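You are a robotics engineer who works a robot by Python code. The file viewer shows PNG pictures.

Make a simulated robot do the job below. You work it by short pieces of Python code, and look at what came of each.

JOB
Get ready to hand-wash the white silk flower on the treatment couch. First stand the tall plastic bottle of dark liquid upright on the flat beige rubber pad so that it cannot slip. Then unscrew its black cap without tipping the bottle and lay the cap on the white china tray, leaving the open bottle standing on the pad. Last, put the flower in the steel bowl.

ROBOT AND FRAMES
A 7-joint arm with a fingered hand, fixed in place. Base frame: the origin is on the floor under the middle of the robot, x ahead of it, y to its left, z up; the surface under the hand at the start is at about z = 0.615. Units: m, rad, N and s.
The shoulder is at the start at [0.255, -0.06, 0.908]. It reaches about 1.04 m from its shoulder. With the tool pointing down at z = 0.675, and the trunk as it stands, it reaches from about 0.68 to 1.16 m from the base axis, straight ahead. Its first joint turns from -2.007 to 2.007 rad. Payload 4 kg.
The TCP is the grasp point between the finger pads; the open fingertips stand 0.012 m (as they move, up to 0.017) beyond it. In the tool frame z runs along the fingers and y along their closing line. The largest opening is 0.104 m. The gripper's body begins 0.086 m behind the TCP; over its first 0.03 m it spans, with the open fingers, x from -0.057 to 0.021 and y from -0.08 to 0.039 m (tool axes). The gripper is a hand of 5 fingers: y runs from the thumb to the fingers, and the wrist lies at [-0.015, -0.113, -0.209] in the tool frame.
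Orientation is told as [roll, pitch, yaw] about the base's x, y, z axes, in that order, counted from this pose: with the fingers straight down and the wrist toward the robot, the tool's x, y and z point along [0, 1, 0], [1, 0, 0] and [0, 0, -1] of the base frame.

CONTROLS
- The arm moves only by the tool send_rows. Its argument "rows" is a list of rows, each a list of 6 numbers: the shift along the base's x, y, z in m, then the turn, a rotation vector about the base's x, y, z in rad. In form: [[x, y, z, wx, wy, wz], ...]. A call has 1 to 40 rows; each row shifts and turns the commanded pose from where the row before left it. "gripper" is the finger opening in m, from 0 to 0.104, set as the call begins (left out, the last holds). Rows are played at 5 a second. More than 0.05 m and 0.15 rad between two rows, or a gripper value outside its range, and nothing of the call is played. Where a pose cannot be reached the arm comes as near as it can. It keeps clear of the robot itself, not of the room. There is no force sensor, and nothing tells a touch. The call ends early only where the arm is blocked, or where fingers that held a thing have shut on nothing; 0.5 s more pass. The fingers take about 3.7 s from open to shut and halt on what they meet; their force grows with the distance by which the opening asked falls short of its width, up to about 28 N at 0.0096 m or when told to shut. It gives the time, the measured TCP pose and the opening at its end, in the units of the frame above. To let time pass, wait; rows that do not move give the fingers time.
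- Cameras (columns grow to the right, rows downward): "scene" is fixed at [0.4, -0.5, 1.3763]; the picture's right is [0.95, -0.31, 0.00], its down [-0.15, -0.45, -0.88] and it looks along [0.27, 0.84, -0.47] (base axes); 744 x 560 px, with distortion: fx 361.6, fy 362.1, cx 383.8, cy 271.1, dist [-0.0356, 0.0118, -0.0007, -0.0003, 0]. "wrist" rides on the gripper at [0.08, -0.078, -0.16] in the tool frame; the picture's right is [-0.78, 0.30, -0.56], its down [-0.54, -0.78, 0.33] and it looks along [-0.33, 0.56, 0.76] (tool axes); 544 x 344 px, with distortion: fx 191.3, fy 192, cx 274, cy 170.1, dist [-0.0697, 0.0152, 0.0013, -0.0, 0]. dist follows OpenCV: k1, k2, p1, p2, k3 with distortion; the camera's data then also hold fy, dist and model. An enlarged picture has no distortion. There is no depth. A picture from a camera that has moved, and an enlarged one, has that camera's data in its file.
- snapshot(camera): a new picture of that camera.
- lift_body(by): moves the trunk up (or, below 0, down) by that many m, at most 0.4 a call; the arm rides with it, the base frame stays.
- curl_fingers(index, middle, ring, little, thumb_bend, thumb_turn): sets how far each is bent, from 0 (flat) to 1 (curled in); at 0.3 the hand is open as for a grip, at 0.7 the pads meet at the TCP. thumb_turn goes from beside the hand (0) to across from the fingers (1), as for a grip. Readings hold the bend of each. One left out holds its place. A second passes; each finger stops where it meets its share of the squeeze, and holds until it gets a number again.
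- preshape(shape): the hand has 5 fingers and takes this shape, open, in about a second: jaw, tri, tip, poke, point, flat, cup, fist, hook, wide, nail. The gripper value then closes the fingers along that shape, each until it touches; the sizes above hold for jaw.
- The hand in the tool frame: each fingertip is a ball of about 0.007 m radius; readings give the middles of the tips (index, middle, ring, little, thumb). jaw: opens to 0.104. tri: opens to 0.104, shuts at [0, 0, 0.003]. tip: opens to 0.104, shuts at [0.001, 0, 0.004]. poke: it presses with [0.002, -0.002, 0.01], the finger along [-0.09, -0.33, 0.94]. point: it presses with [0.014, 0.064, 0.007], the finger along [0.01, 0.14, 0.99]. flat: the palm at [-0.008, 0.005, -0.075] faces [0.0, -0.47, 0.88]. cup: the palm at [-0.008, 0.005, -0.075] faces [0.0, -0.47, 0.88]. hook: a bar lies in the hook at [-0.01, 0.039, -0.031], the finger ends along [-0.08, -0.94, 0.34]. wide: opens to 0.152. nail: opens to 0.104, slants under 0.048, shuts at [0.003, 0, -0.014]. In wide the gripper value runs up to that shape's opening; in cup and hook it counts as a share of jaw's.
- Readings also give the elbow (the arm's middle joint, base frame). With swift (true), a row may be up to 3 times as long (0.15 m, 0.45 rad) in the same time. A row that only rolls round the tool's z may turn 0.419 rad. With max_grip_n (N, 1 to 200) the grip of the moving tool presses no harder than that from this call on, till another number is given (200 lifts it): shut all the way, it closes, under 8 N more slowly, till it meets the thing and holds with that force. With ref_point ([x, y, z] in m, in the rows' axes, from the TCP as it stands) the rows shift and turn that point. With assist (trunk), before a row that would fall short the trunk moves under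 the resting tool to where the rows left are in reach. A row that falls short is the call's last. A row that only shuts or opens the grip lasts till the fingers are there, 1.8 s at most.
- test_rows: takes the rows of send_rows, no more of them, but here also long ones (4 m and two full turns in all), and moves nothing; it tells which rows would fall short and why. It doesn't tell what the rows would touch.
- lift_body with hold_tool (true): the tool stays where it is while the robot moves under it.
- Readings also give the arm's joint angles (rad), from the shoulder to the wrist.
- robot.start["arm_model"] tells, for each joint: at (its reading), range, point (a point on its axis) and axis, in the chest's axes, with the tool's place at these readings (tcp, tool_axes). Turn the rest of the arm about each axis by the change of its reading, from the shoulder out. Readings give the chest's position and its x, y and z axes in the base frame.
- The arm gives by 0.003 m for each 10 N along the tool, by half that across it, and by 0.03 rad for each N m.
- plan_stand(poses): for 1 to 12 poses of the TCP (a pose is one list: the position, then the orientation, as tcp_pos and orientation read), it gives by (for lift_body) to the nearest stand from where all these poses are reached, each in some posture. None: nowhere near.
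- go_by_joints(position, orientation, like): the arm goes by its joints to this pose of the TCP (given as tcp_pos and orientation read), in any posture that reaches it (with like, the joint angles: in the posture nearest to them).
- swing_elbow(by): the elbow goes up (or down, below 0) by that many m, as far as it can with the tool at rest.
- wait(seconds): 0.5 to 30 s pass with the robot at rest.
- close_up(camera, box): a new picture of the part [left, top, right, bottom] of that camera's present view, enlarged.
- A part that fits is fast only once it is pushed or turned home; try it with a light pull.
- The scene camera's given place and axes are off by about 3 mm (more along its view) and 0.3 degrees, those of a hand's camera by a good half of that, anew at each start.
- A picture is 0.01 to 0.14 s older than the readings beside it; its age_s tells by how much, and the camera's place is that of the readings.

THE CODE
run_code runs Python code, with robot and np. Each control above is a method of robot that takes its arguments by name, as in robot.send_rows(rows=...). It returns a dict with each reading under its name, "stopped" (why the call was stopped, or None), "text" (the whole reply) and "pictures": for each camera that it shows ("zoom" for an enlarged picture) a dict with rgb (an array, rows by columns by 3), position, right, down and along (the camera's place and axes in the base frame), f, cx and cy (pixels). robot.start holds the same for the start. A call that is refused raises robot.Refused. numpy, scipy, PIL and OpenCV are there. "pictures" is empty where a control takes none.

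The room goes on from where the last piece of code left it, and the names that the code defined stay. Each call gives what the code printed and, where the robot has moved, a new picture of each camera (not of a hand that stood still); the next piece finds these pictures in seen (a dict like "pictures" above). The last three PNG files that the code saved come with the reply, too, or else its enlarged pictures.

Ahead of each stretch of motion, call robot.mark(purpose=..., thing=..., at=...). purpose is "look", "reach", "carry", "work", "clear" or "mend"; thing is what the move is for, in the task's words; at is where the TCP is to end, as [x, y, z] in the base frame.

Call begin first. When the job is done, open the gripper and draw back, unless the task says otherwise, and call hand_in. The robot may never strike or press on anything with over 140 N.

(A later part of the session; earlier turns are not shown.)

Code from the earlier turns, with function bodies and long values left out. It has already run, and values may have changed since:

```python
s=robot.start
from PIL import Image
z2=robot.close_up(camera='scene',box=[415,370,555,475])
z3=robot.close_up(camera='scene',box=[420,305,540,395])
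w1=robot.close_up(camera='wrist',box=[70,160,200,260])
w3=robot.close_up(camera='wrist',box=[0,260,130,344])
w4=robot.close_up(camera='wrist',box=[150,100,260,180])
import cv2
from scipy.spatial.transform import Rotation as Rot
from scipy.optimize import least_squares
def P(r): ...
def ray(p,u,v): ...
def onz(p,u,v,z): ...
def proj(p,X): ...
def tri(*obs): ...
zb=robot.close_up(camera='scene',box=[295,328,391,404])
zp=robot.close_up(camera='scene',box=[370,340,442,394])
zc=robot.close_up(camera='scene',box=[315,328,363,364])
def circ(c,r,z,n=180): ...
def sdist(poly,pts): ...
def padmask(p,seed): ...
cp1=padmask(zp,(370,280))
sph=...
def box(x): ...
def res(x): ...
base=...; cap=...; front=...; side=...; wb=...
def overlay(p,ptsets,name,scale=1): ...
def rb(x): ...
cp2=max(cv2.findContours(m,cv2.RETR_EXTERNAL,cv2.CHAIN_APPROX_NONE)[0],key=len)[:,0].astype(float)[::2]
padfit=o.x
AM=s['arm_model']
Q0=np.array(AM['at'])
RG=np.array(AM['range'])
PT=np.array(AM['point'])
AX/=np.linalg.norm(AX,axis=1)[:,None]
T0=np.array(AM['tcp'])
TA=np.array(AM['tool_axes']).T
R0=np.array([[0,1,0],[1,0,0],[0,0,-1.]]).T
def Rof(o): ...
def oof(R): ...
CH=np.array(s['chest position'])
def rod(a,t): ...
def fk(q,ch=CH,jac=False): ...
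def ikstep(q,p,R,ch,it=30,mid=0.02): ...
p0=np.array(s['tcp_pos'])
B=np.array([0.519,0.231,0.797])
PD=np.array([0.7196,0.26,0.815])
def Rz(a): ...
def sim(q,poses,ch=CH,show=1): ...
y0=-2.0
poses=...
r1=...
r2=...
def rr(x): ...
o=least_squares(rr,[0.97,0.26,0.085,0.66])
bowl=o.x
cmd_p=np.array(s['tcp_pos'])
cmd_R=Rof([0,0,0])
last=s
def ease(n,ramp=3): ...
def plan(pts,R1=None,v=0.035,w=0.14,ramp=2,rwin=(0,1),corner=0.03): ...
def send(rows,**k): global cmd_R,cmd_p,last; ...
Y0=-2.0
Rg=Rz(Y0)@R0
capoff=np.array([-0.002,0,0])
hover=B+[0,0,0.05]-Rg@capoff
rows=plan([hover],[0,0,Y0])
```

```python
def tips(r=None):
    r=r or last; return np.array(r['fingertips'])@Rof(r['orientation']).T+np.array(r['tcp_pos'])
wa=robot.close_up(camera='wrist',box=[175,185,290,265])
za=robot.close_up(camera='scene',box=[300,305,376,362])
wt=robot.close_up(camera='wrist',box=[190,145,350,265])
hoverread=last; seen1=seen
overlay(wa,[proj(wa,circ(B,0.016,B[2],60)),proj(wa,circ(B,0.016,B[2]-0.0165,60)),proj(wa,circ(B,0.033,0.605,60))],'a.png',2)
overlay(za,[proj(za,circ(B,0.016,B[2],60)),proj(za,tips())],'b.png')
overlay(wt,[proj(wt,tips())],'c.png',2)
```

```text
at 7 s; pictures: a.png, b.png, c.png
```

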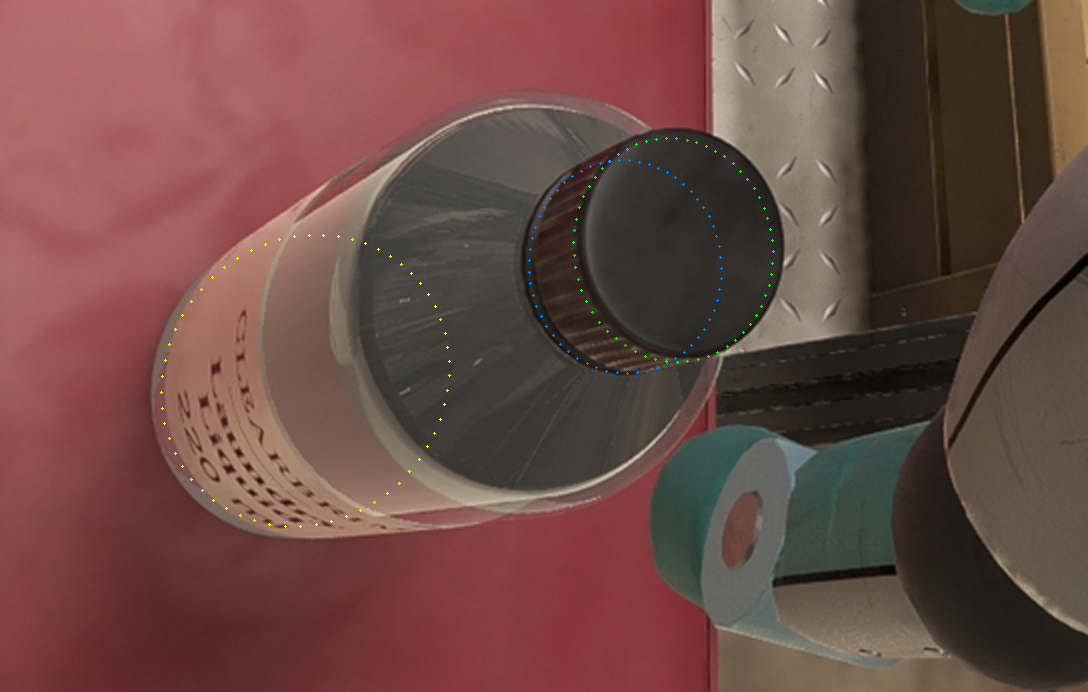

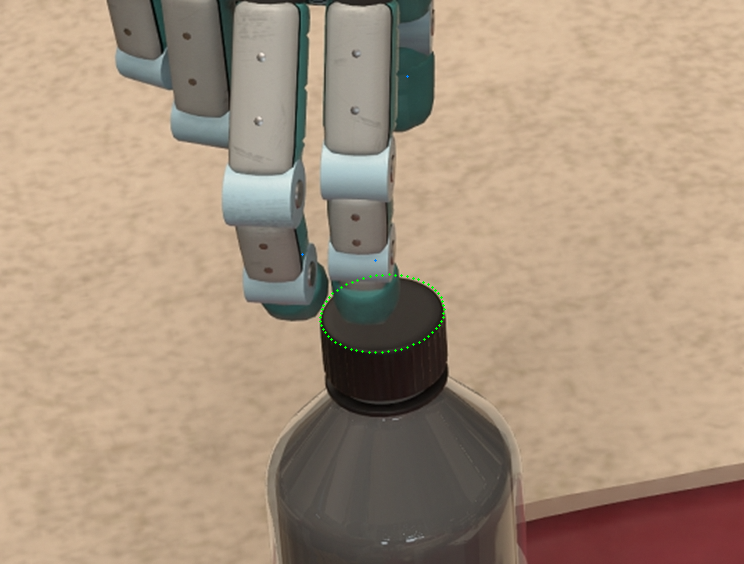

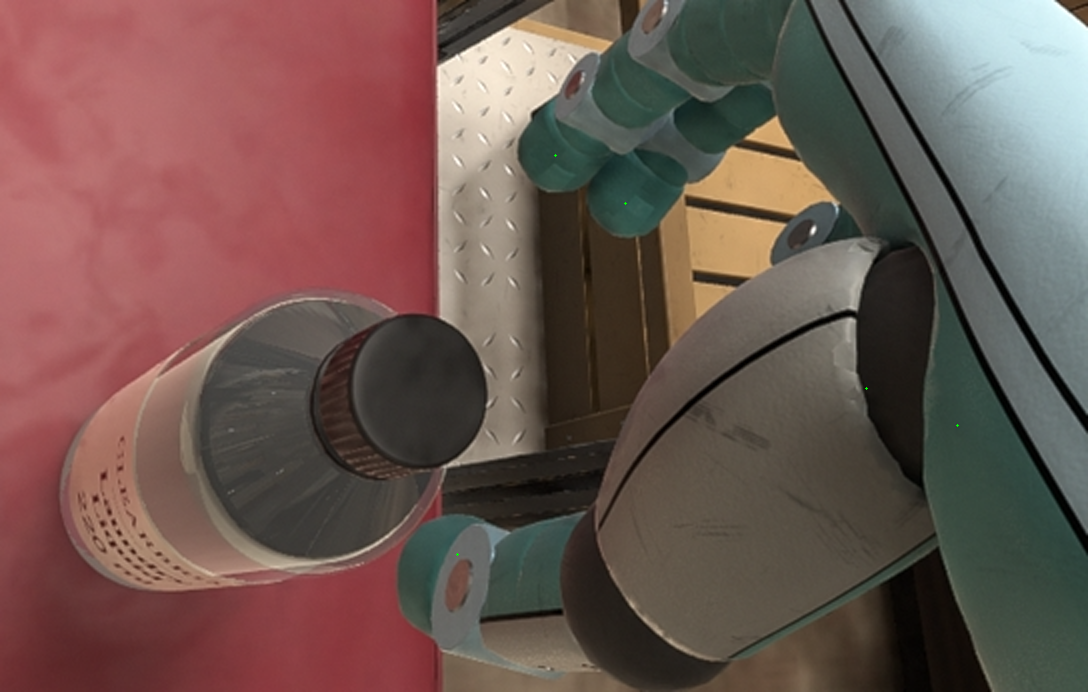

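```python
wp=robot.close_up(camera='wrist',box=[20,190,150,300])
wtr=robot.close_up(camera='wrist',box=[40,40,150,145])
wc=robot.close_up(camera='wrist',box=[210,192,280,238])
zt=robot.close_up(camera='scene',box=[310,305,358,341])
overlay(wc,[],'a.png',2);overlay(wp,[proj(wp,box(padfit))[::7]],'b.png',2);overlay(zt,[proj(zt,t+0.007*sph) for t in tips()[[0,1,4]]],'c.png')
```

```text
at 7 s; pictures: a.png, b.png, c.png
```

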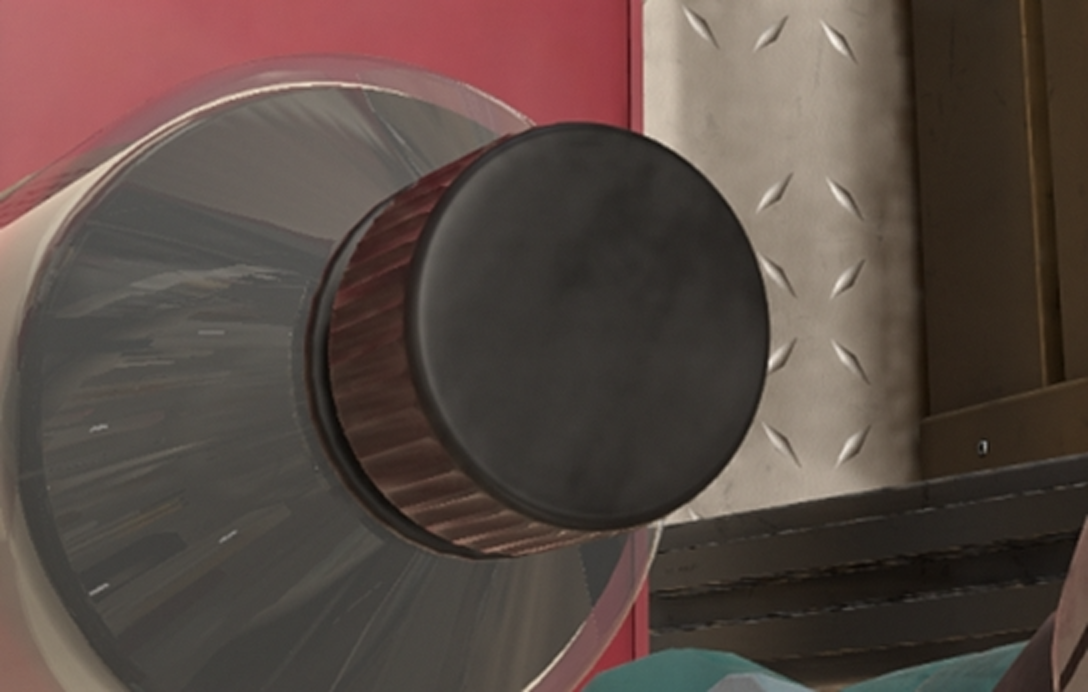

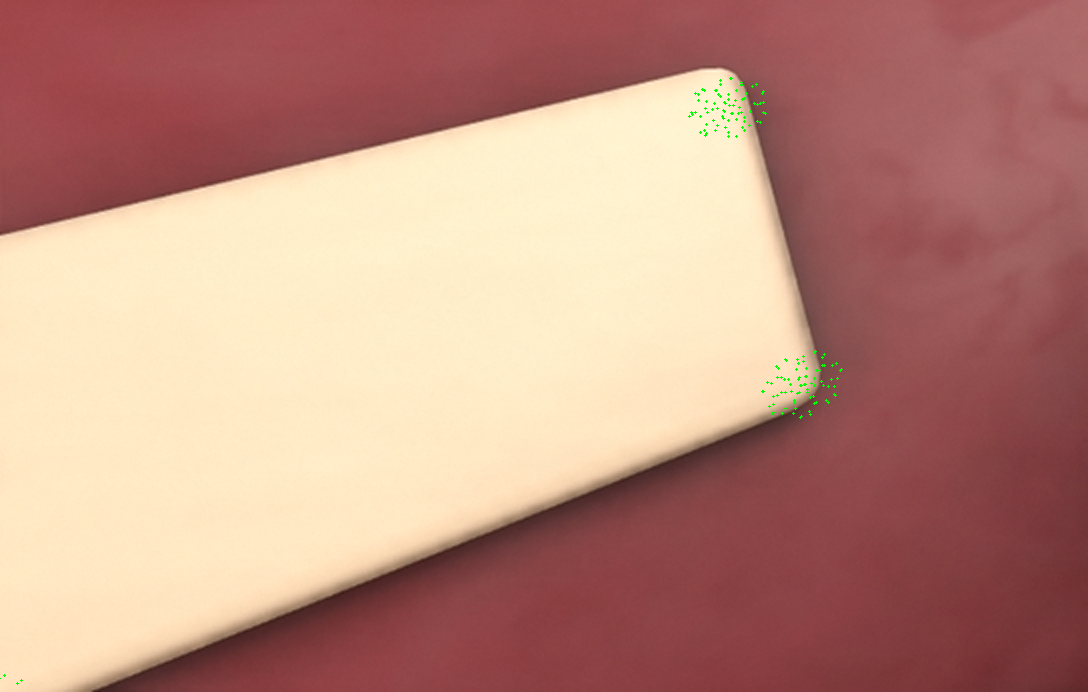

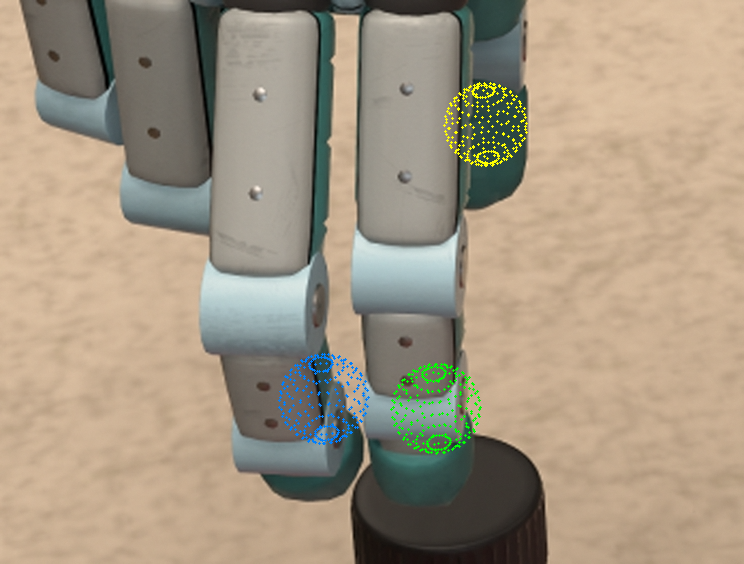

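```python
def corr(p,d):
    p=dict(P(p)); A=np.stack([p['right'],p['down'],p['along']],1)
    A2=A@Rot.from_rotvec(d[3:6]).as_matrix()
    p['position']=np.array(p['position'])+A@d[:3]; p['right'],p['down'],p['along']=A2.T
    return p
im=P(wp)['rgb'].astype(int); m=(im[...,1]>125).astype(np.uint8)
n,l=cv2.connectedComponents(m); m=(l==l[170,200]).astype(np.uint8)
cp3=max(cv2.findContours(m,cv2.RETR_EXTERNAL,cv2.CHAIN_APPROX_NONE)[0],key=len)[:,0].astype(float)
cp3=cp3[(cp3[:,0]>2)&(cp3[:,1]<342)][::6]
h2=lambda L:(np.array(L,float)+.5)/2-.5
wcap=h2([(580,122),(640,134),(700,172),(745,235),(769,320),(760,400),(725,468),(680,508),(500,141),(330,350),(338,420),(340,282),(378,500),(440,545),(500,556),(560,548),(440,169)])
wbase=h2([(151,390),(156,440),(180,490),(225,526),(280,538),(160,335),(190,280),(230,245),(300,197),(400,533),(470,525)])
def unpack(x): return x[:6],x[6:12],x[12:20],x[20:26],x[26:30],x[30:33],x[33:36]
def RES(x,show=False):
    ds,dw,pf,bt,bw,e1,e2=unpack(x); S=lambda p:corr(p,ds); W1=lambda p:corr(p,dw+np.r_[0,0,0,e1]); W2=lambda p:corr(p,dw+np.r_[0,0,0,e2])
    V=box(pf); zs=pf[2]-pf[6]; out={}
    def add(k,cam,V,pts,sig,off=0):  # sig in rad
        out[k]=(sdist(proj(cam,V),pts)+off)/cam['f']/sig*min(1,np.sqrt(12/len(pts)))
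    add('p1',S(zp),V,cp1,3e-4,.5);add('p2',W1(w1),V,cp2,1e-3,.5);add('p3',W2(wp),V,cp3,1.2e-3,.5)
    Vb=np.r_[circ(bt,bt[2]-0.002,zs),circ(bt,bt[2],zs+0.004),circ(bt,bt[2],zs+0.15)]
    add('b1',S(zb),Vb,base+side,7e-4);add('b2',W1(w3),Vb,wb,4e-3);add('b3',W2(wa),Vb,wbase,1.5e-3)
    Vc=np.r_[circ(bt,bt[4]-0.001,bt[3]),circ(bt,bt[4],bt[3]-0.0012),circ(bt,bt[4],bt[3]-bt[5])]
    add('c1',S(zc),Vc,cap+front,2.5e-4);add('c2',W2(wc),Vc,wcap,8e-4)
    Vw=circ(bw,bw[2],bw[3]); add('w1',S(z3),Vw,r1,8e-4);add('w2',W1(w4),Vw,r2,2e-3)
    T=tips(hoverread)
    out['t']=((proj(S(zt),T[[0,1,4]])-[(422,456),(312,450),(472,160)])/10).ravel()
    out['tw']=((proj(W2(wt),T[[0,1]])-h2([(557,153),(626,199)]))/3).ravel()
    out['pr']=np.r_[ds/[.003,.003,.005,.0052,.0052,.0052],dw/[.0017,.0017,.003,.003,.003,.003],e1/.0015,e2/.0015]
    if show:
        for k,v in out.items(): print(k,round(float(np.sqrt(np.mean(v**2))),2),end='; ')
        print(out['t'],out['tw'])
    return np.concatenate(list(out.values()))
x0=np.r_[np.zeros(12),padfit,[0.519,0.231,0.033,0.8,0.016,0.0165],bowl,np.zeros(6)]
o=least_squares(RES,x0,x_scale=0.005);RES(o.x,True)
sd=np.sqrt(np.diag(np.linalg.inv(o.jac.T@o.jac)))
for a,b in zip(unpack(o.x),unpack(sd)): print(a,b)
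DS,DW,padfit2,bt,bowl2,_,_=unpack(o.x)
```

```text
p1 0.07; p2 0.1; p3 0.17; b1 0.71; b2 0.35; b3 0.83; c1 0.45; c2 0.83; w1 0.73; w2 0.57; t 0.42; tw 0.4; pr 0.48; [ 0.3397 -0.2383  0.0452 -0.5713  0.216   0.7041] [-0.0742  0.3085  0.1947  0.7043]
[-0.0006 -0.003   0.0018  0.004   0.0027  0.0025] [0.002  0.0022 0.0034 0.0024 0.0022 0.0019]
[-0.0006  0.0005  0.0028  0.002   0.001   0.0003] [0.0007 0.0006 0.0011 0.0019 0.002  0.0019]
[0.7198 0.2577 0.6323 0.3997 0.0698 0.0448 0.0181 0.006 ] [0.0007 0.0006 0.0017 0.0029 0.0003 0.0002 0.0008 0.0006]
[0.5214 0.231  0.0345 0.8058 0.016  0.0165] [0.0005 0.0005 0.0002 0.0009 0.0001 0.0003]
[0.9468 0.2163 0.0847 0.6838] [0.0015 0.001  0.0004 0.0017]
[0.0007 0.0001 0.0002] [0.0014 0.0013 0.0014]
[-0.0002  0.0001 -0.0002] [0.0013 0.0013 0.0013]
at 7 s; pictures: none, as the robot has not moved
```

```python
S=lambda p:corr(p,DS); Wc=lambda p:corr(p,DW)
def tcp_from_cam(p,R): return np.array(P(p)['position'])-R@np.array([0.08,-0.078,-0.16])
tc=tcp_from_cam(wc,cmd_R); print('tcp by camera',tc,'by joints',fk(np.array(last['joint angles']),last['chest position'])[0],last['tcp_pos'])
cmd_p=tc.copy()
goal=np.array([bt[0],bt[1],0.801])-cmd_R@np.array([-0.0003,0.0007,0])
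r=send(plan([goal],v=0.014),gripper=0.048)
r=send([[0]*6,[0]*6],gripper=0.0)
wg=robot.close_up(camera='wrist',box=[215,155,315,235])
zg=robot.close_up(camera='scene',box=[305,315,375,368])
gripread=last
print(tips())
```

```text
tcp by camera [0.5197 0.231  0.8501] by joints [0.5206 0.2296 0.8494] [0.5197, 0.2298, 0.8487]
t: 9.0
tcp_pos: [0.5227, 0.2305, 0.8]
orientation: [0.0, -0.002, -1.997]
finger_gap: 0.0469
shape: tri
bend: [0.51, 0.52, 0.95, 0.96, 0.52, 1.0]
fingertips: [[0.0088, 0.0305, 0.0038], [-0.0089, 0.0313, 0.0037], [-0.0249, -0.0064, -0.0548], [-0.037, -0.0078, -0.0618], [0.0006, -0.0316, 0.003]]
joint angles: [-1.499, 0.576, -0.74, 1.969, 0.131, 1.347, 2.653]
elbow: [0.3012, 0.1915, 1.2478]
joints allow a turn about the tool's z of: [0.873, 0.0]
trunk travel left (down, up): [-0.443, 0.467]
chest position: [0.2568, -0.0001, 0.9071]
chest axes: [[1.0, 0.0, -0.0009], [0.0, 1.0, -0.0006], [0.0009, 0.0006, 1.0]]
STOPPED None cmd [0.522  0.2315 0.801 ] [ 0.  0. -2.] err [ 0.0007 -0.001  -0.001 ]
t: 11.1
tcp_pos: [0.5228, 0.2303, 0.7997]
orientation: [0.0, -0.002, -1.997]
finger_gap: 0.0206
shape: tri
bend: [0.62, 0.62, 1.0, 1.0, 0.6, 1.0]
fingertips: [[0.0089, 0.0164, 0.0041], [-0.0094, 0.0177, 0.004], [-0.0248, -0.0082, -0.063], [-0.0361, -0.008, -0.0678], [-0.0001, -0.0202, 0.0028]]
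joint angles: [-1.499, 0.578, -0.74, 1.969, 0.131, 1.347, 2.653]
elbow: [0.297, 0.1933, 1.2464]
joints allow a turn about the tool's z of: [0.873, 0.0]
trunk travel left (down, up): [-0.443, 0.467]
chest position: [0.2568, -0.0001, 0.907]
chest axes: [[1.0, 0.0, -0.0009], [0.0, 1.0, -0.0005], [0.0009, 0.0005, 1.0]]
STOPPED None cmd [0.522  0.2315 0.801 ] [ 0.  0. -2.] err [ 0.0008 -0.0012 -0.0013]
[[0.5241 0.2117 0.7956]
 [0.5069 0.2181 0.7957]
 [0.5037 0.2481 0.8627]
 [0.4933 0.2526 0.8675]
 [0.5311 0.2487 0.7969]]
at 11 s; pictures: scene, wrist, 031_zoom.png, 032_zoom.png
```

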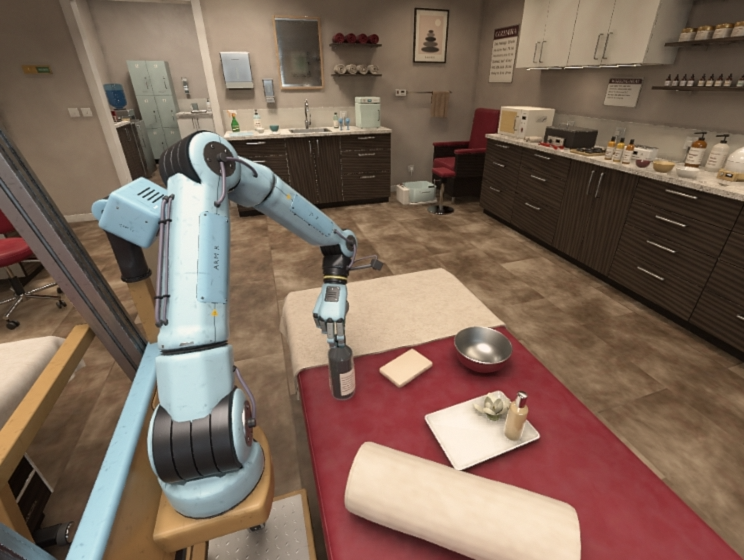

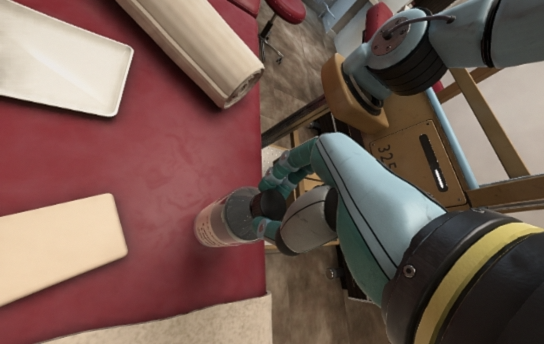

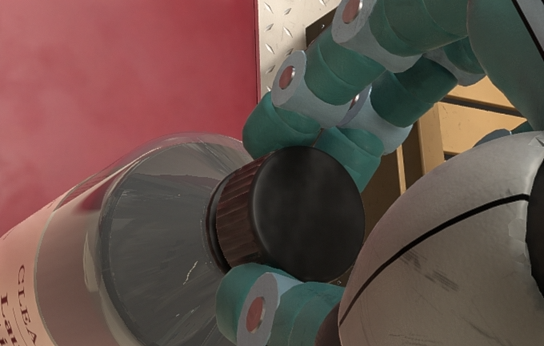

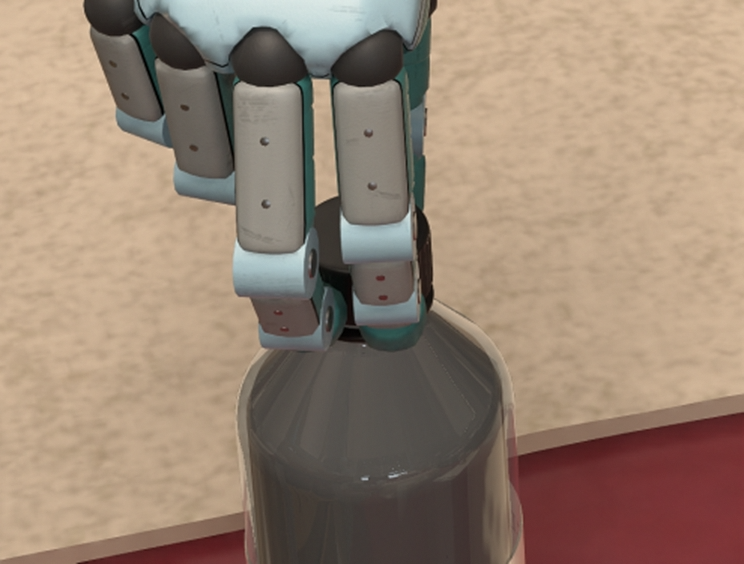

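```python
Bc=np.array([bt[0],bt[1],bt[3]])
tc=tcp_from_cam(wg,cmd_R);print(tc)
T=np.array(last['fingertips'])@cmd_R.T+tc
overlay(wg,[proj(Wc(wg),circ(Bc,0.016,Bc[2],60)),proj(Wc(wg),circ(Bc,0.016,Bc[2]-0.0165,60)),proj(Wc(wg),T)],'a.png',2)
zg2=robot.close_up(camera='scene',box=[295,328,391,404])
overlay(zg,[proj(S(zg),circ(Bc,0.016,Bc[2],60)),proj(S(zg),circ(Bc,0.016,Bc[2]-0.0165,60)),proj(S(zg),T)],'b.png')
Image.fromarray(((P(zg2)['rgb'].astype(int)+P(zb)['rgb'])//2).astype(np.uint8)).save('c.png')
```

```text
[0.5239 0.2316 0.7998]
at 11 s; pictures: a.png, b.png, c.png
```

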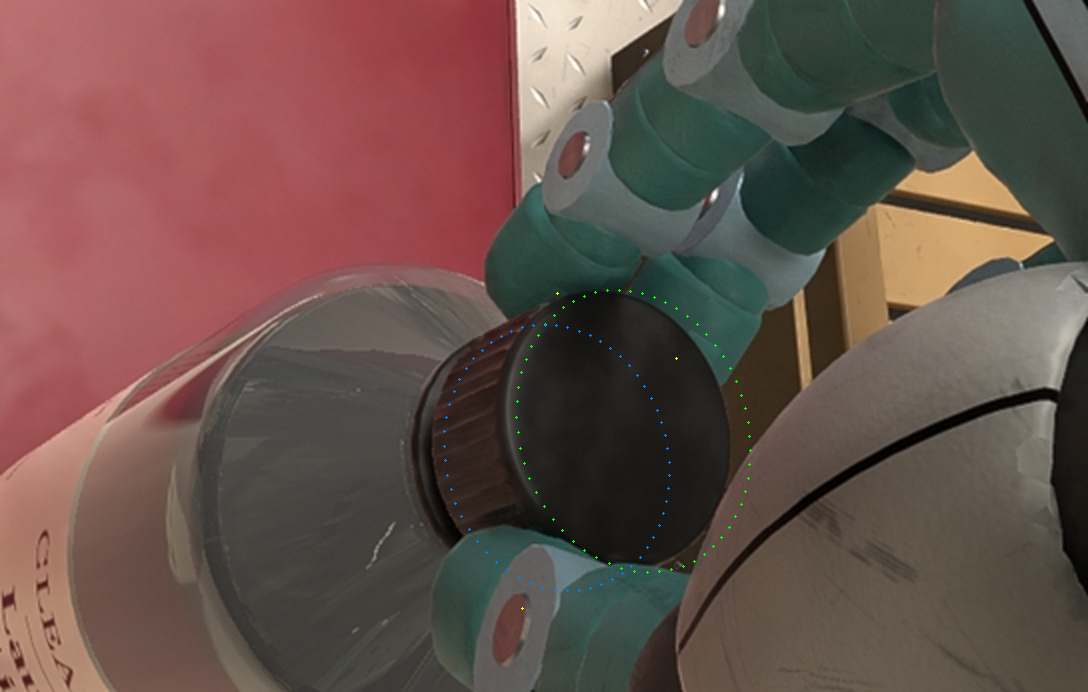

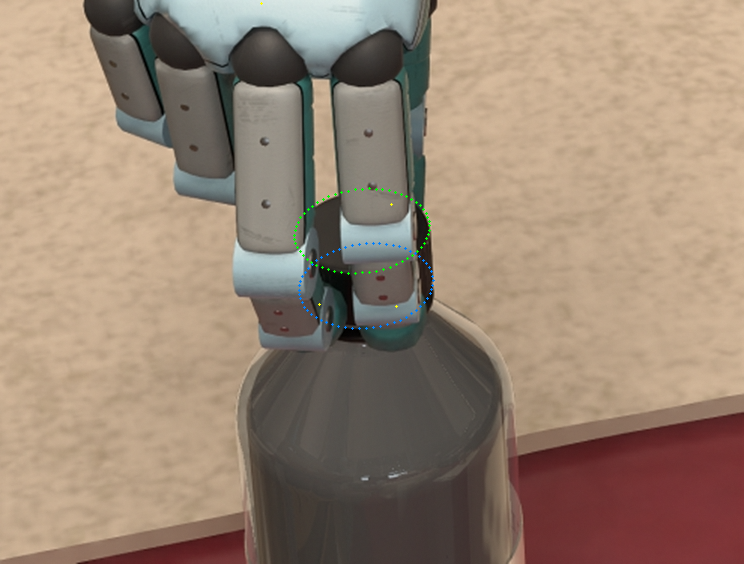

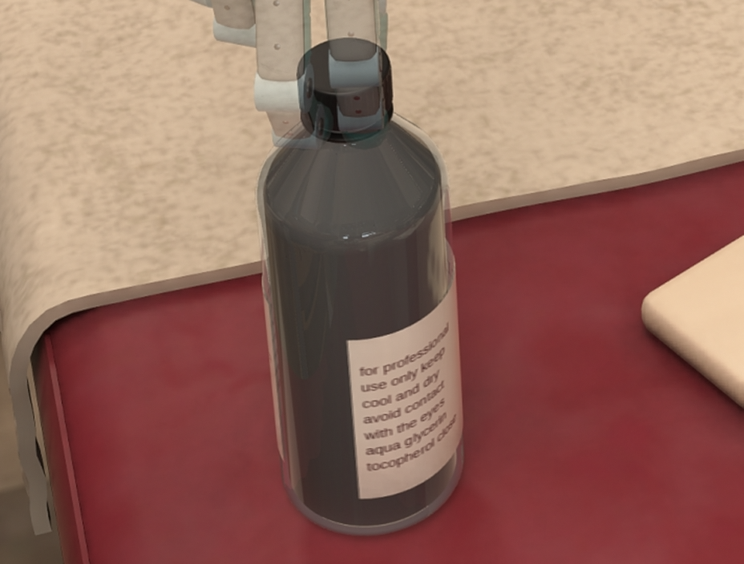

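```python
padc=np.array([padfit2[0],padfit2[1]])
robot.mark(purpose='carry',thing='tall plastic bottle of dark liquid',at=[padc[0],padc[1],0.819])
rows=plan([cmd_p+[0,0,0.048],[padc[0],padc[1],0.849],[padc[0],padc[1],0.829]],v=0.02,ramp=3,corner=0.025)
print(len(rows),robot.test_rows(rows=rows.tolist())['text'])
r=send(rows)
wg=robot.close_up(camera='wrist',box=[160,155,320,280])
zg=robot.close_up(camera='scene',box=[345,300,465,390])
def botmodel(c,z0): return [circ(c,0.0335,z0+0.001,60),circ(c,0.0345,z0+0.145,60),circ(c,0.016,z0+0.1915,40)]
overlay(zg,[proj(S(zg),v) for v in botmodel(padc,0.6142+0.026)],'a.png')
overlay(wg,[proj(Wc(wg),v) for v in botmodel(padc,0.6142+0.026)],'b.png',2)
```

```text
16 every row is in reach
fingertips at the last pose, as now bent (base frame): [[0.722, 0.238, 0.824], [0.705, 0.244, 0.824], [0.702, 0.274, 0.891], [0.691, 0.279, 0.896], [0.729, 0.275, 0.825]]
t: 15.3
tcp_pos: [0.7206, 0.2565, 0.8281]
orientation: [0.0, -0.002, -1.997]
finger_gap: 0.0196
shape: tri
bend: [0.62, 0.62, 1.0, 1.0, 0.6, 1.0]
fingertips: [[0.0084, 0.017, 0.0037], [-0.0081, 0.0174, 0.0045], [-0.0254, -0.0043, -0.0661], [-0.0375, -0.005, -0.0707], [0.0009, -0.0195, 0.0033]]
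joint angles: [-1.124, 0.843, -0.721, 1.382, 0.119, 1.606, 2.421]
elbow: [0.4257, 0.2343, 1.1644]
joints allow a turn about the tool's z of: [1.047, -6.283]
trunk travel left (down, up): [-0.443, 0.467]
chest position: [0.2572, 0.0001, 0.9069]
chest axes: [[1.0, 0.0, -0.0013], [0.0, 1.0, -0.0007], [0.0013, 0.0007, 1.0]]
STOPPED None cmd [0.7198 0.2577 0.829 ] [ 0.  0. -2.] err [ 0.0008 -0.0012 -0.0009]
at 15 s; pictures: scene, wrist, a.png, b.png
```

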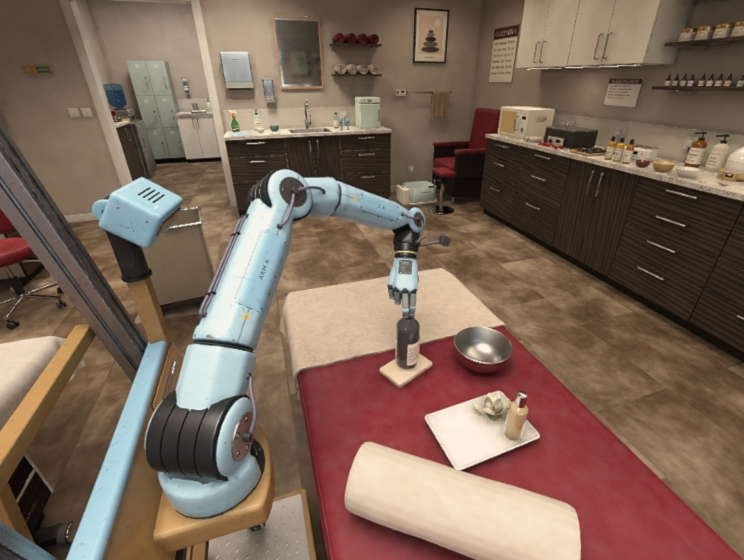

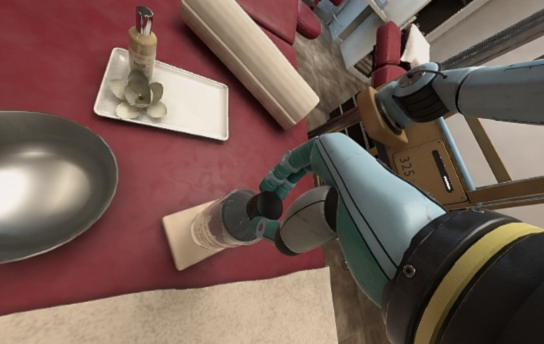

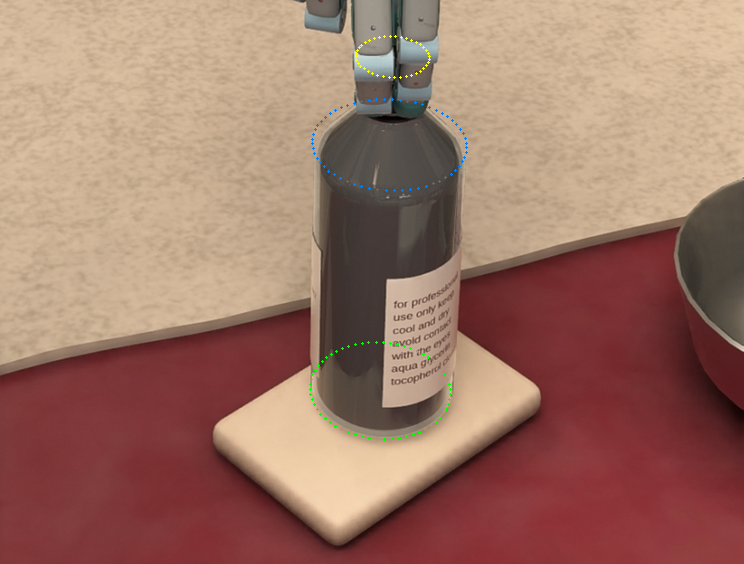

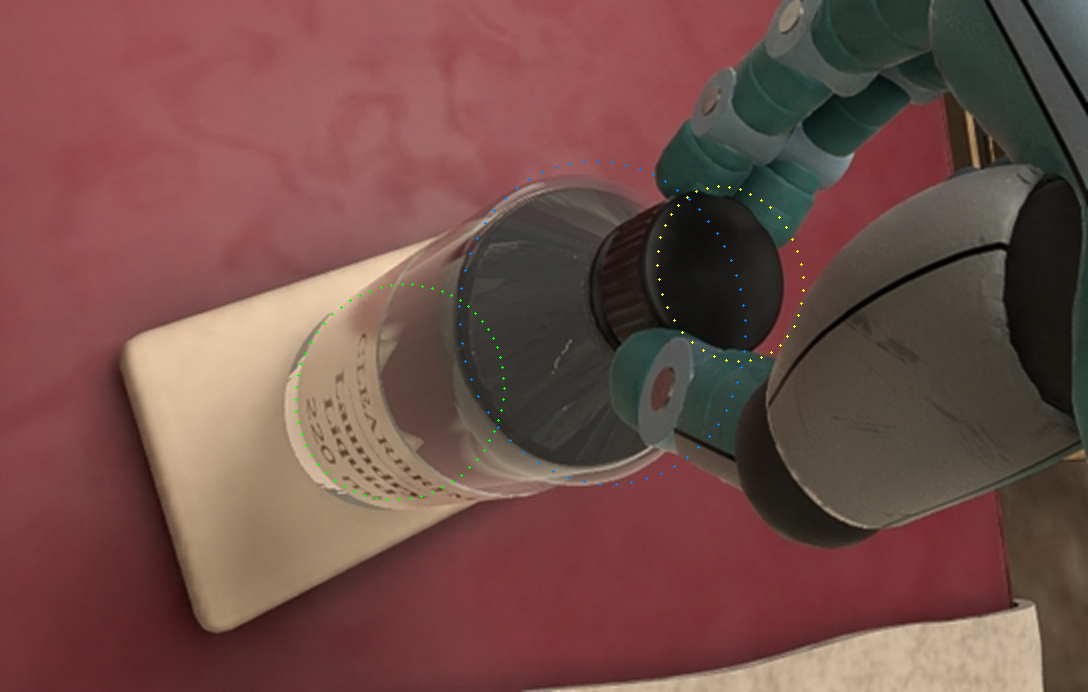

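```python
wg1=robot.close_up(camera='wrist',box=[215,155,315,235])
wf1=robot.close_up(camera='wrist',box=[90,0,240,150])
wf2=robot.close_up(camera='wrist',box=[100,60,180,130])
overlay(wg1,[],'a.png',2);overlay(wf1,[],'b.png',2);overlay(wf2,[],'c.png',2)
print(tcp_from_cam(wg1,cmd_R))
```

```text
[0.7212 0.2585 0.8274]
at 15 s; pictures: a.png, b.png, c.png
```

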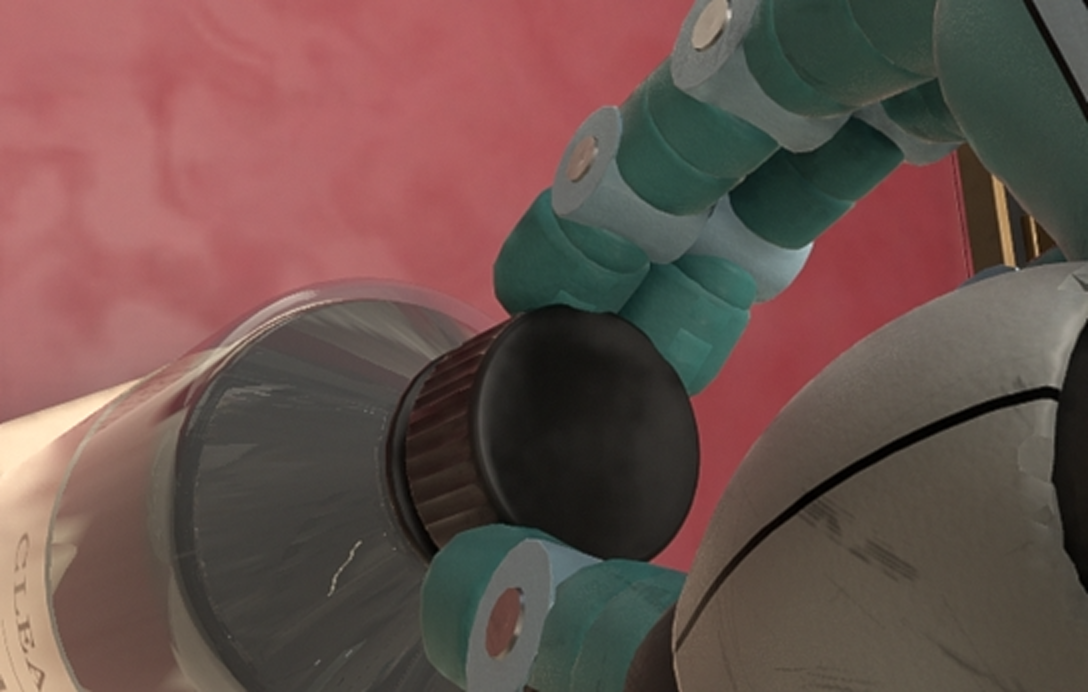

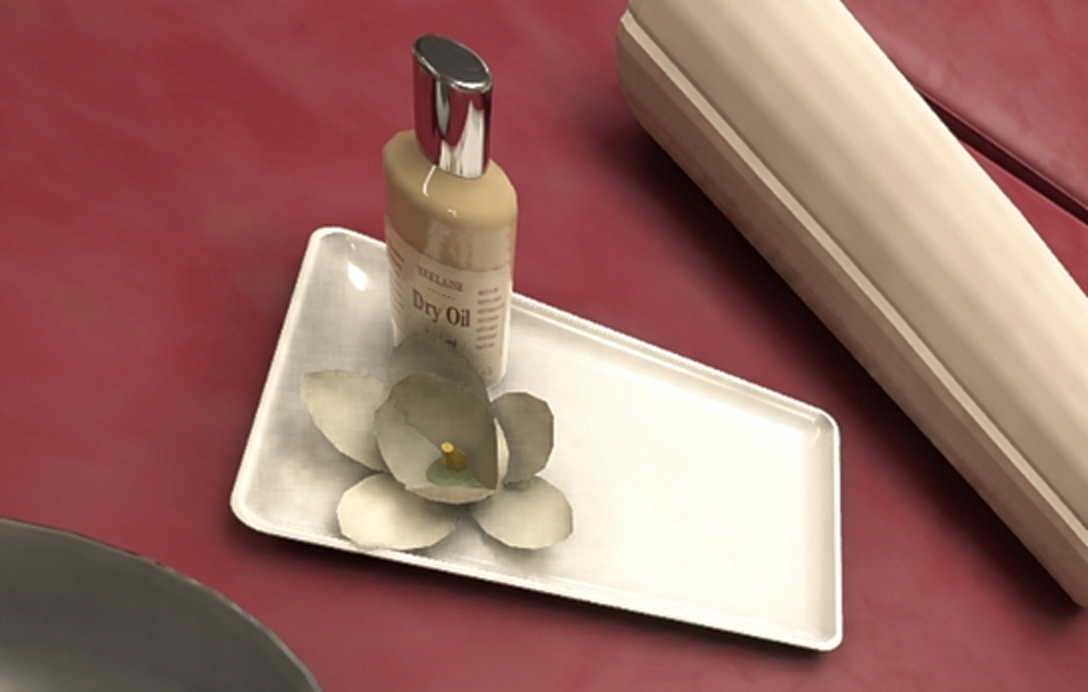

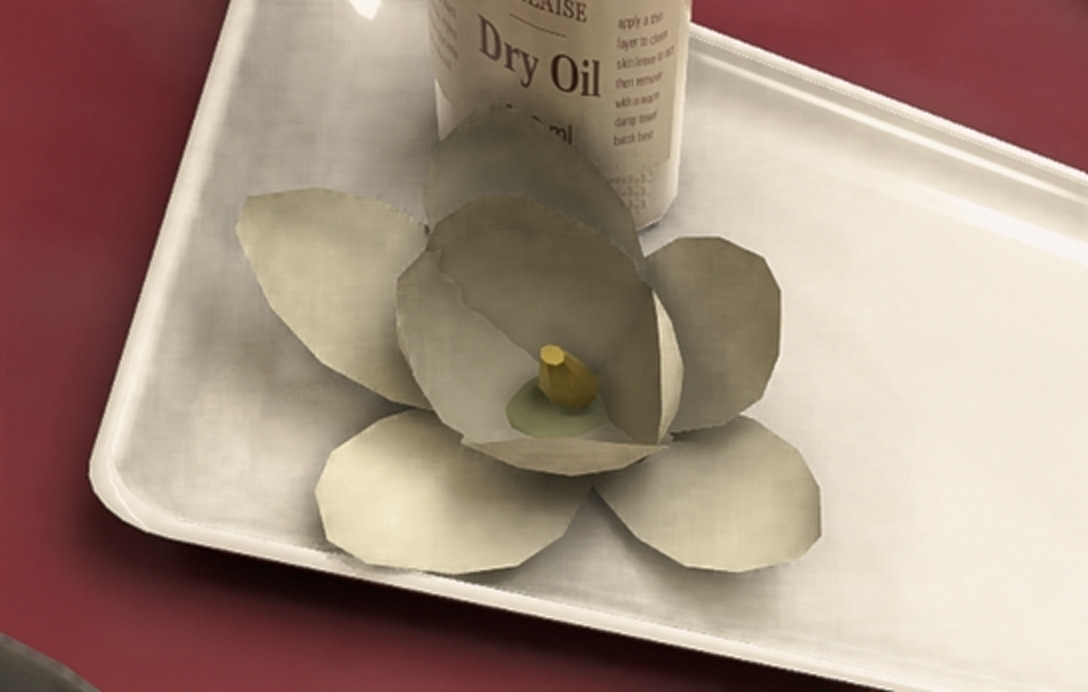

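```python
r=send([[0,0,-0.003,0,0,0],[0,0,-0.004,0,0,0],[0,0,-0.003,0,0,0]])
def look(tag=None):
    global wg1,zg
    wg1=robot.close_up(camera='wrist',box=[215,155,315,235])
    zg=robot.close_up(camera='scene',box=[345,300,465,390])
    overlay(wg1,[],'a.png',2); overlay(zg,[proj(S(zg),v) for v in botmodel(padc,0.6323)],'b.png')
    print('tcp by cam',tcp_from_cam(wg1,cmd_R))
look(); zset=zg; wset=wg1
```

```text
t: 16.3
tcp_pos: [0.7209, 0.2587, 0.8227]
orientation: [0.002, -0.002, -1.997]
finger_gap: 0.0199
shape: tri
bend: [0.62, 0.62, 1.0, 1.0, 0.59, 1.0]
fingertips: [[0.0092, 0.0169, 0.0045], [-0.009, 0.0171, 0.0044], [-0.0254, -0.0043, -0.0661], [-0.0375, -0.005, -0.0707], [0.0009, -0.0195, 0.0033]]
joint angles: [-1.124, 0.848, -0.717, 1.386, 0.12, 1.593, 2.423]
elbow: [0.4239, 0.2352, 1.1654]
joints allow a turn about the tool's z of: [1.047, -2.618]
trunk travel left (down, up): [-0.443, 0.467]
chest position: [0.2569, 0.0, 0.9071]
chest axes: [[1.0, 0.0, -0.001], [0.0, 1.0, -0.0006], [0.001, 0.0006, 1.0]]
STOPPED None cmd [0.7198 0.2577 0.819 ] [ 0.  0. -2.] err [0.0011 0.001  0.0037]
tcp by cam [0.7199 0.2582 0.8222]
at 16 s; pictures: scene, wrist, a.png, b.png
```

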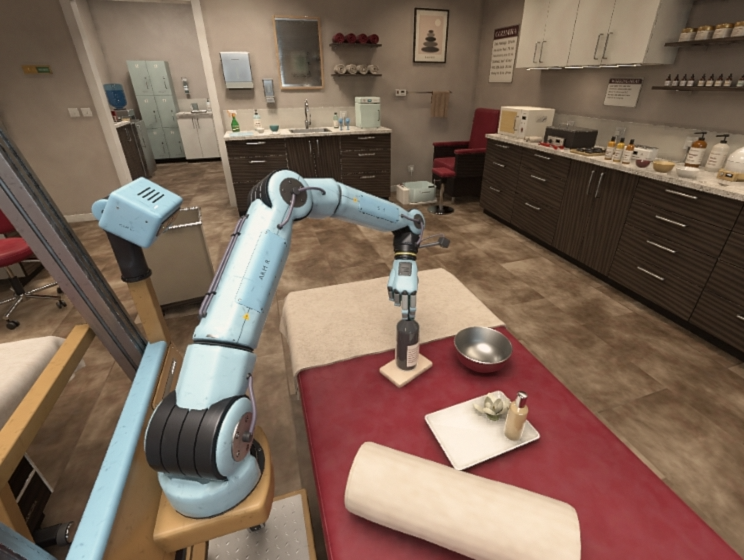

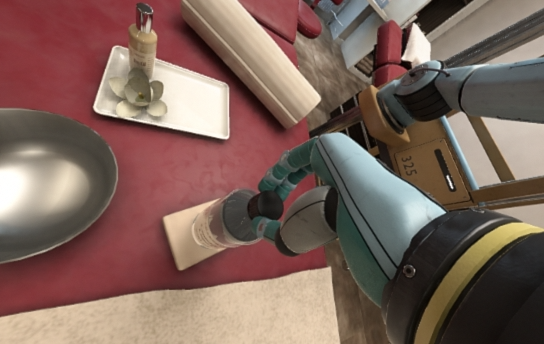

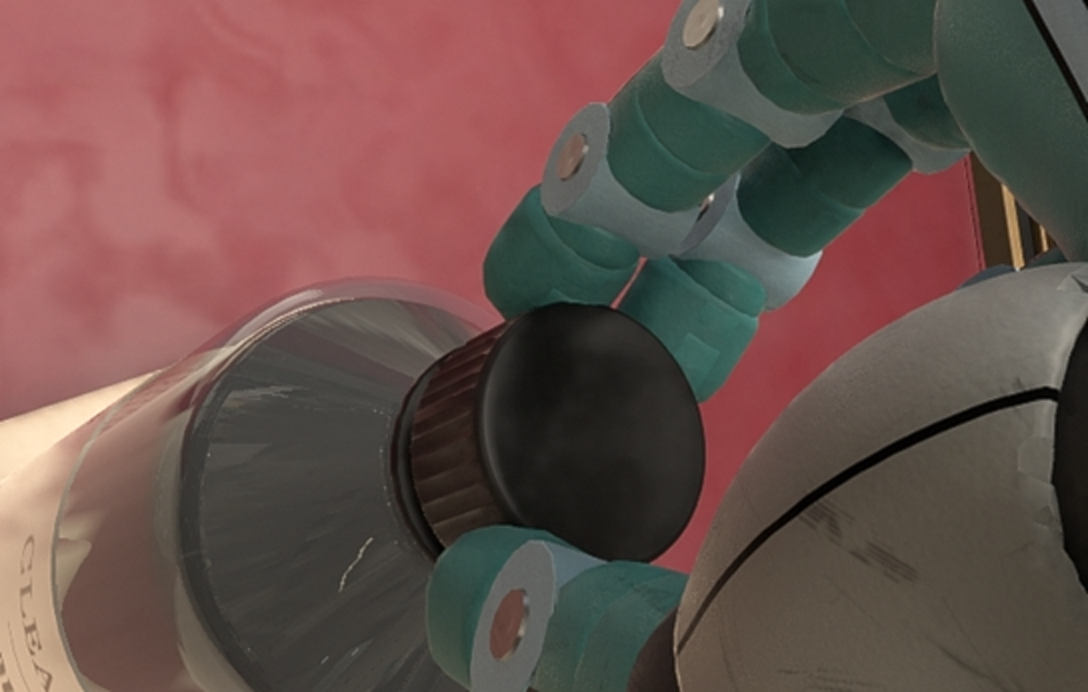

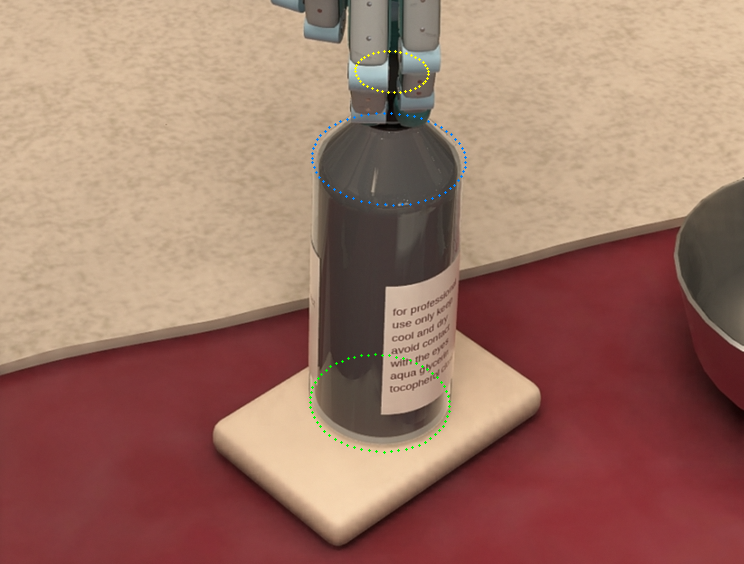

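```python
robot.mark(purpose='work',thing='black cap',at=cmd_p.tolist())
print(robot.test_rows(rows=[[0,0,0,0,0,0.17]]*39)['text'])
r=send([[0,0,0,0,0,a] for a in (0.05,0.1,0.14,0.14,0.12,0.07)])
look()
```

```text
would fall short: row 39 (row 39: joint 6, 7 at its end (1 is at the shoulder); short by 0.002 m and 0.209 rad; another posture of the arm reaches the last pose; with assist the robot looks for a place from which the rows are in reach)
fingertips at the last pose, as now bent (base frame): [[0.729, 0.239, 0.814], [0.71, 0.241, 0.814], [0.696, 0.263, 0.884], [0.684, 0.265, 0.889], [0.723, 0.277, 0.815]]
t: 18.2
tcp_pos: [0.721, 0.259, 0.8223]
orientation: [-0.003, -0.006, -1.379]
finger_gap: 0.0193
shape: tri
bend: [0.62, 0.63, 1.0, 1.0, 0.59, 1.0]
fingertips: [[0.0095, 0.0164, 0.0035], [-0.011, 0.0165, 0.0031], [-0.0254, -0.0043, -0.0661], [-0.0375, -0.005, -0.0707], [0.0025, -0.02, 0.0024]]
joint angles: [-1.23, 0.728, -0.679, 1.595, -0.159, 1.241, 2.075]
elbow: [0.3831, 0.2163, 1.2004]
joints allow a turn about the tool's z of: [1.571, -1.92]
trunk travel left (down, up): [-0.443, 0.467]
chest position: [0.2569, -0.0001, 0.907]
chest axes: [[1.0, 0.0, -0.0009], [0.0, 1.0, -0.0006], [0.0009, 0.0006, 1.0]]
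STOPPED None cmd [0.7198 0.2577 0.819 ] [ 0.    0.   -1.38] err [0.0012 0.0013 0.0033]
tcp by cam [0.7211 0.2584 0.8219]
at 18 s; pictures: scene, wrist, a.png, b.png
```

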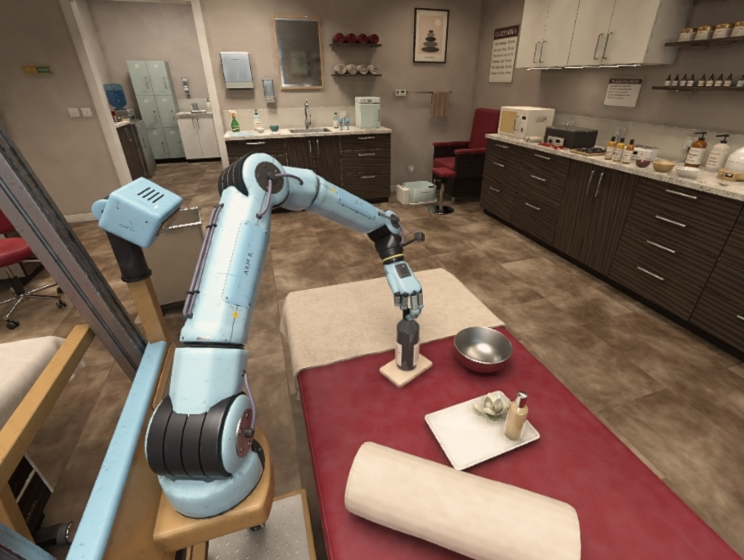

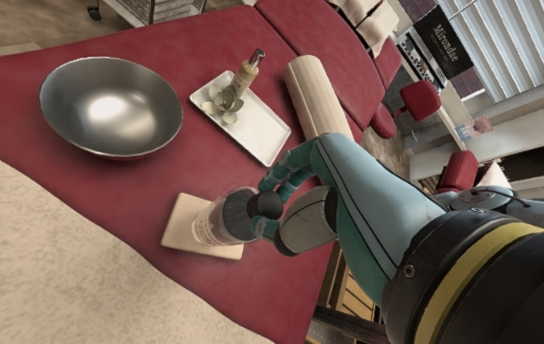

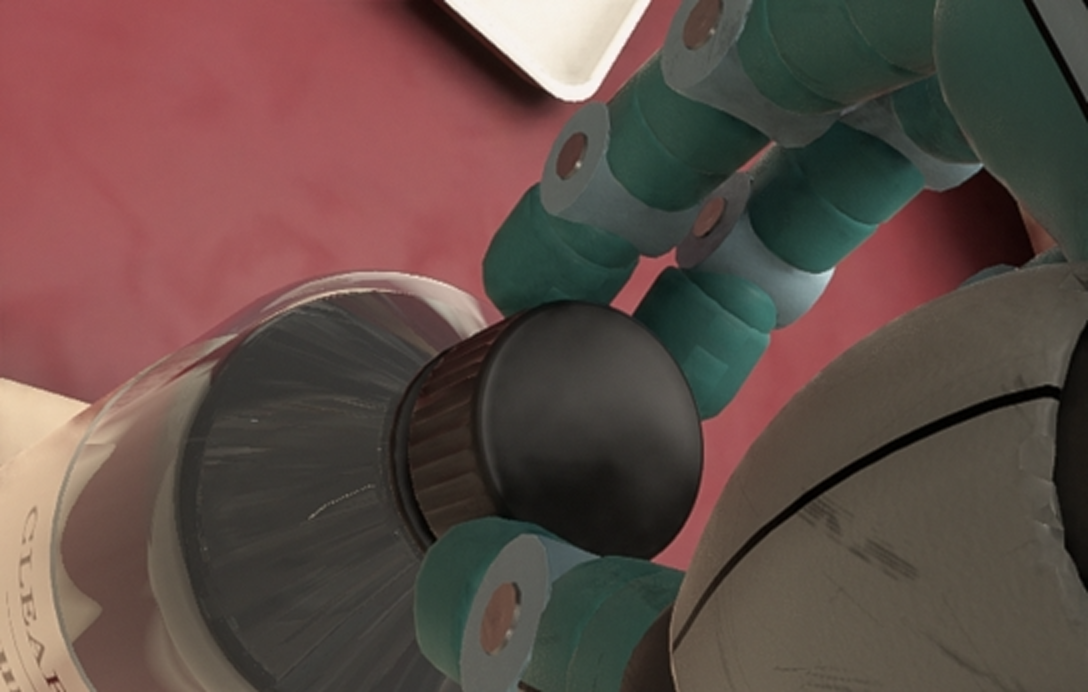

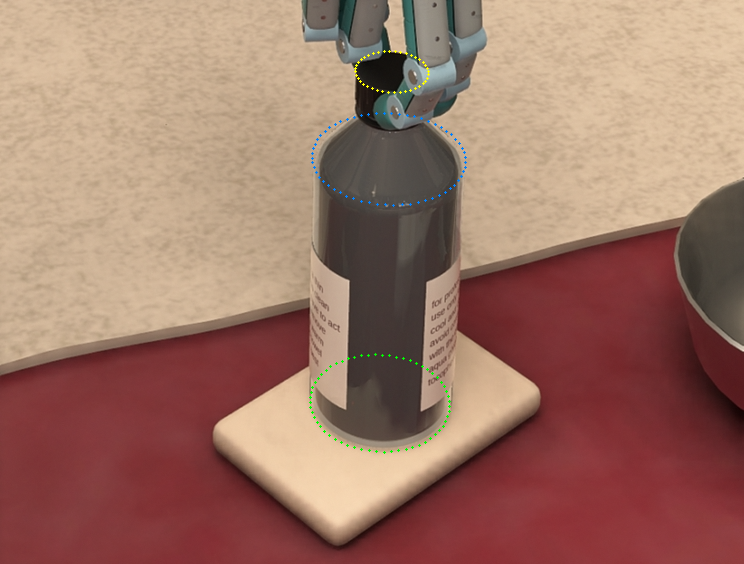

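```python
zz=robot.close_up(camera='scene',box=[384,292,432,328])
T=np.array(last['fingertips'])@cmd_R.T+np.array([0.721,0.2586,0.8221])
overlay(zz,[proj(S(zz),circ(padc,0.016,0.8238,60)),proj(S(zz),T)],'a.png')
im=P(zz)['rgb'].astype(float)/255
Image.fromarray((im**0.55*255).astype(np.uint8)).save('b.png')
zz2=robot.close_up(camera='scene',box=[378,342,438,387]);overlay(zz2,[proj(S(zz2),circ(padc,0.0335,0.633,60))],'c.png')
wf3=robot.close_up(camera='wrist',box=[185,40,295,140])
```

```text
at 18 s; pictures: a.png, b.png, c.png
```

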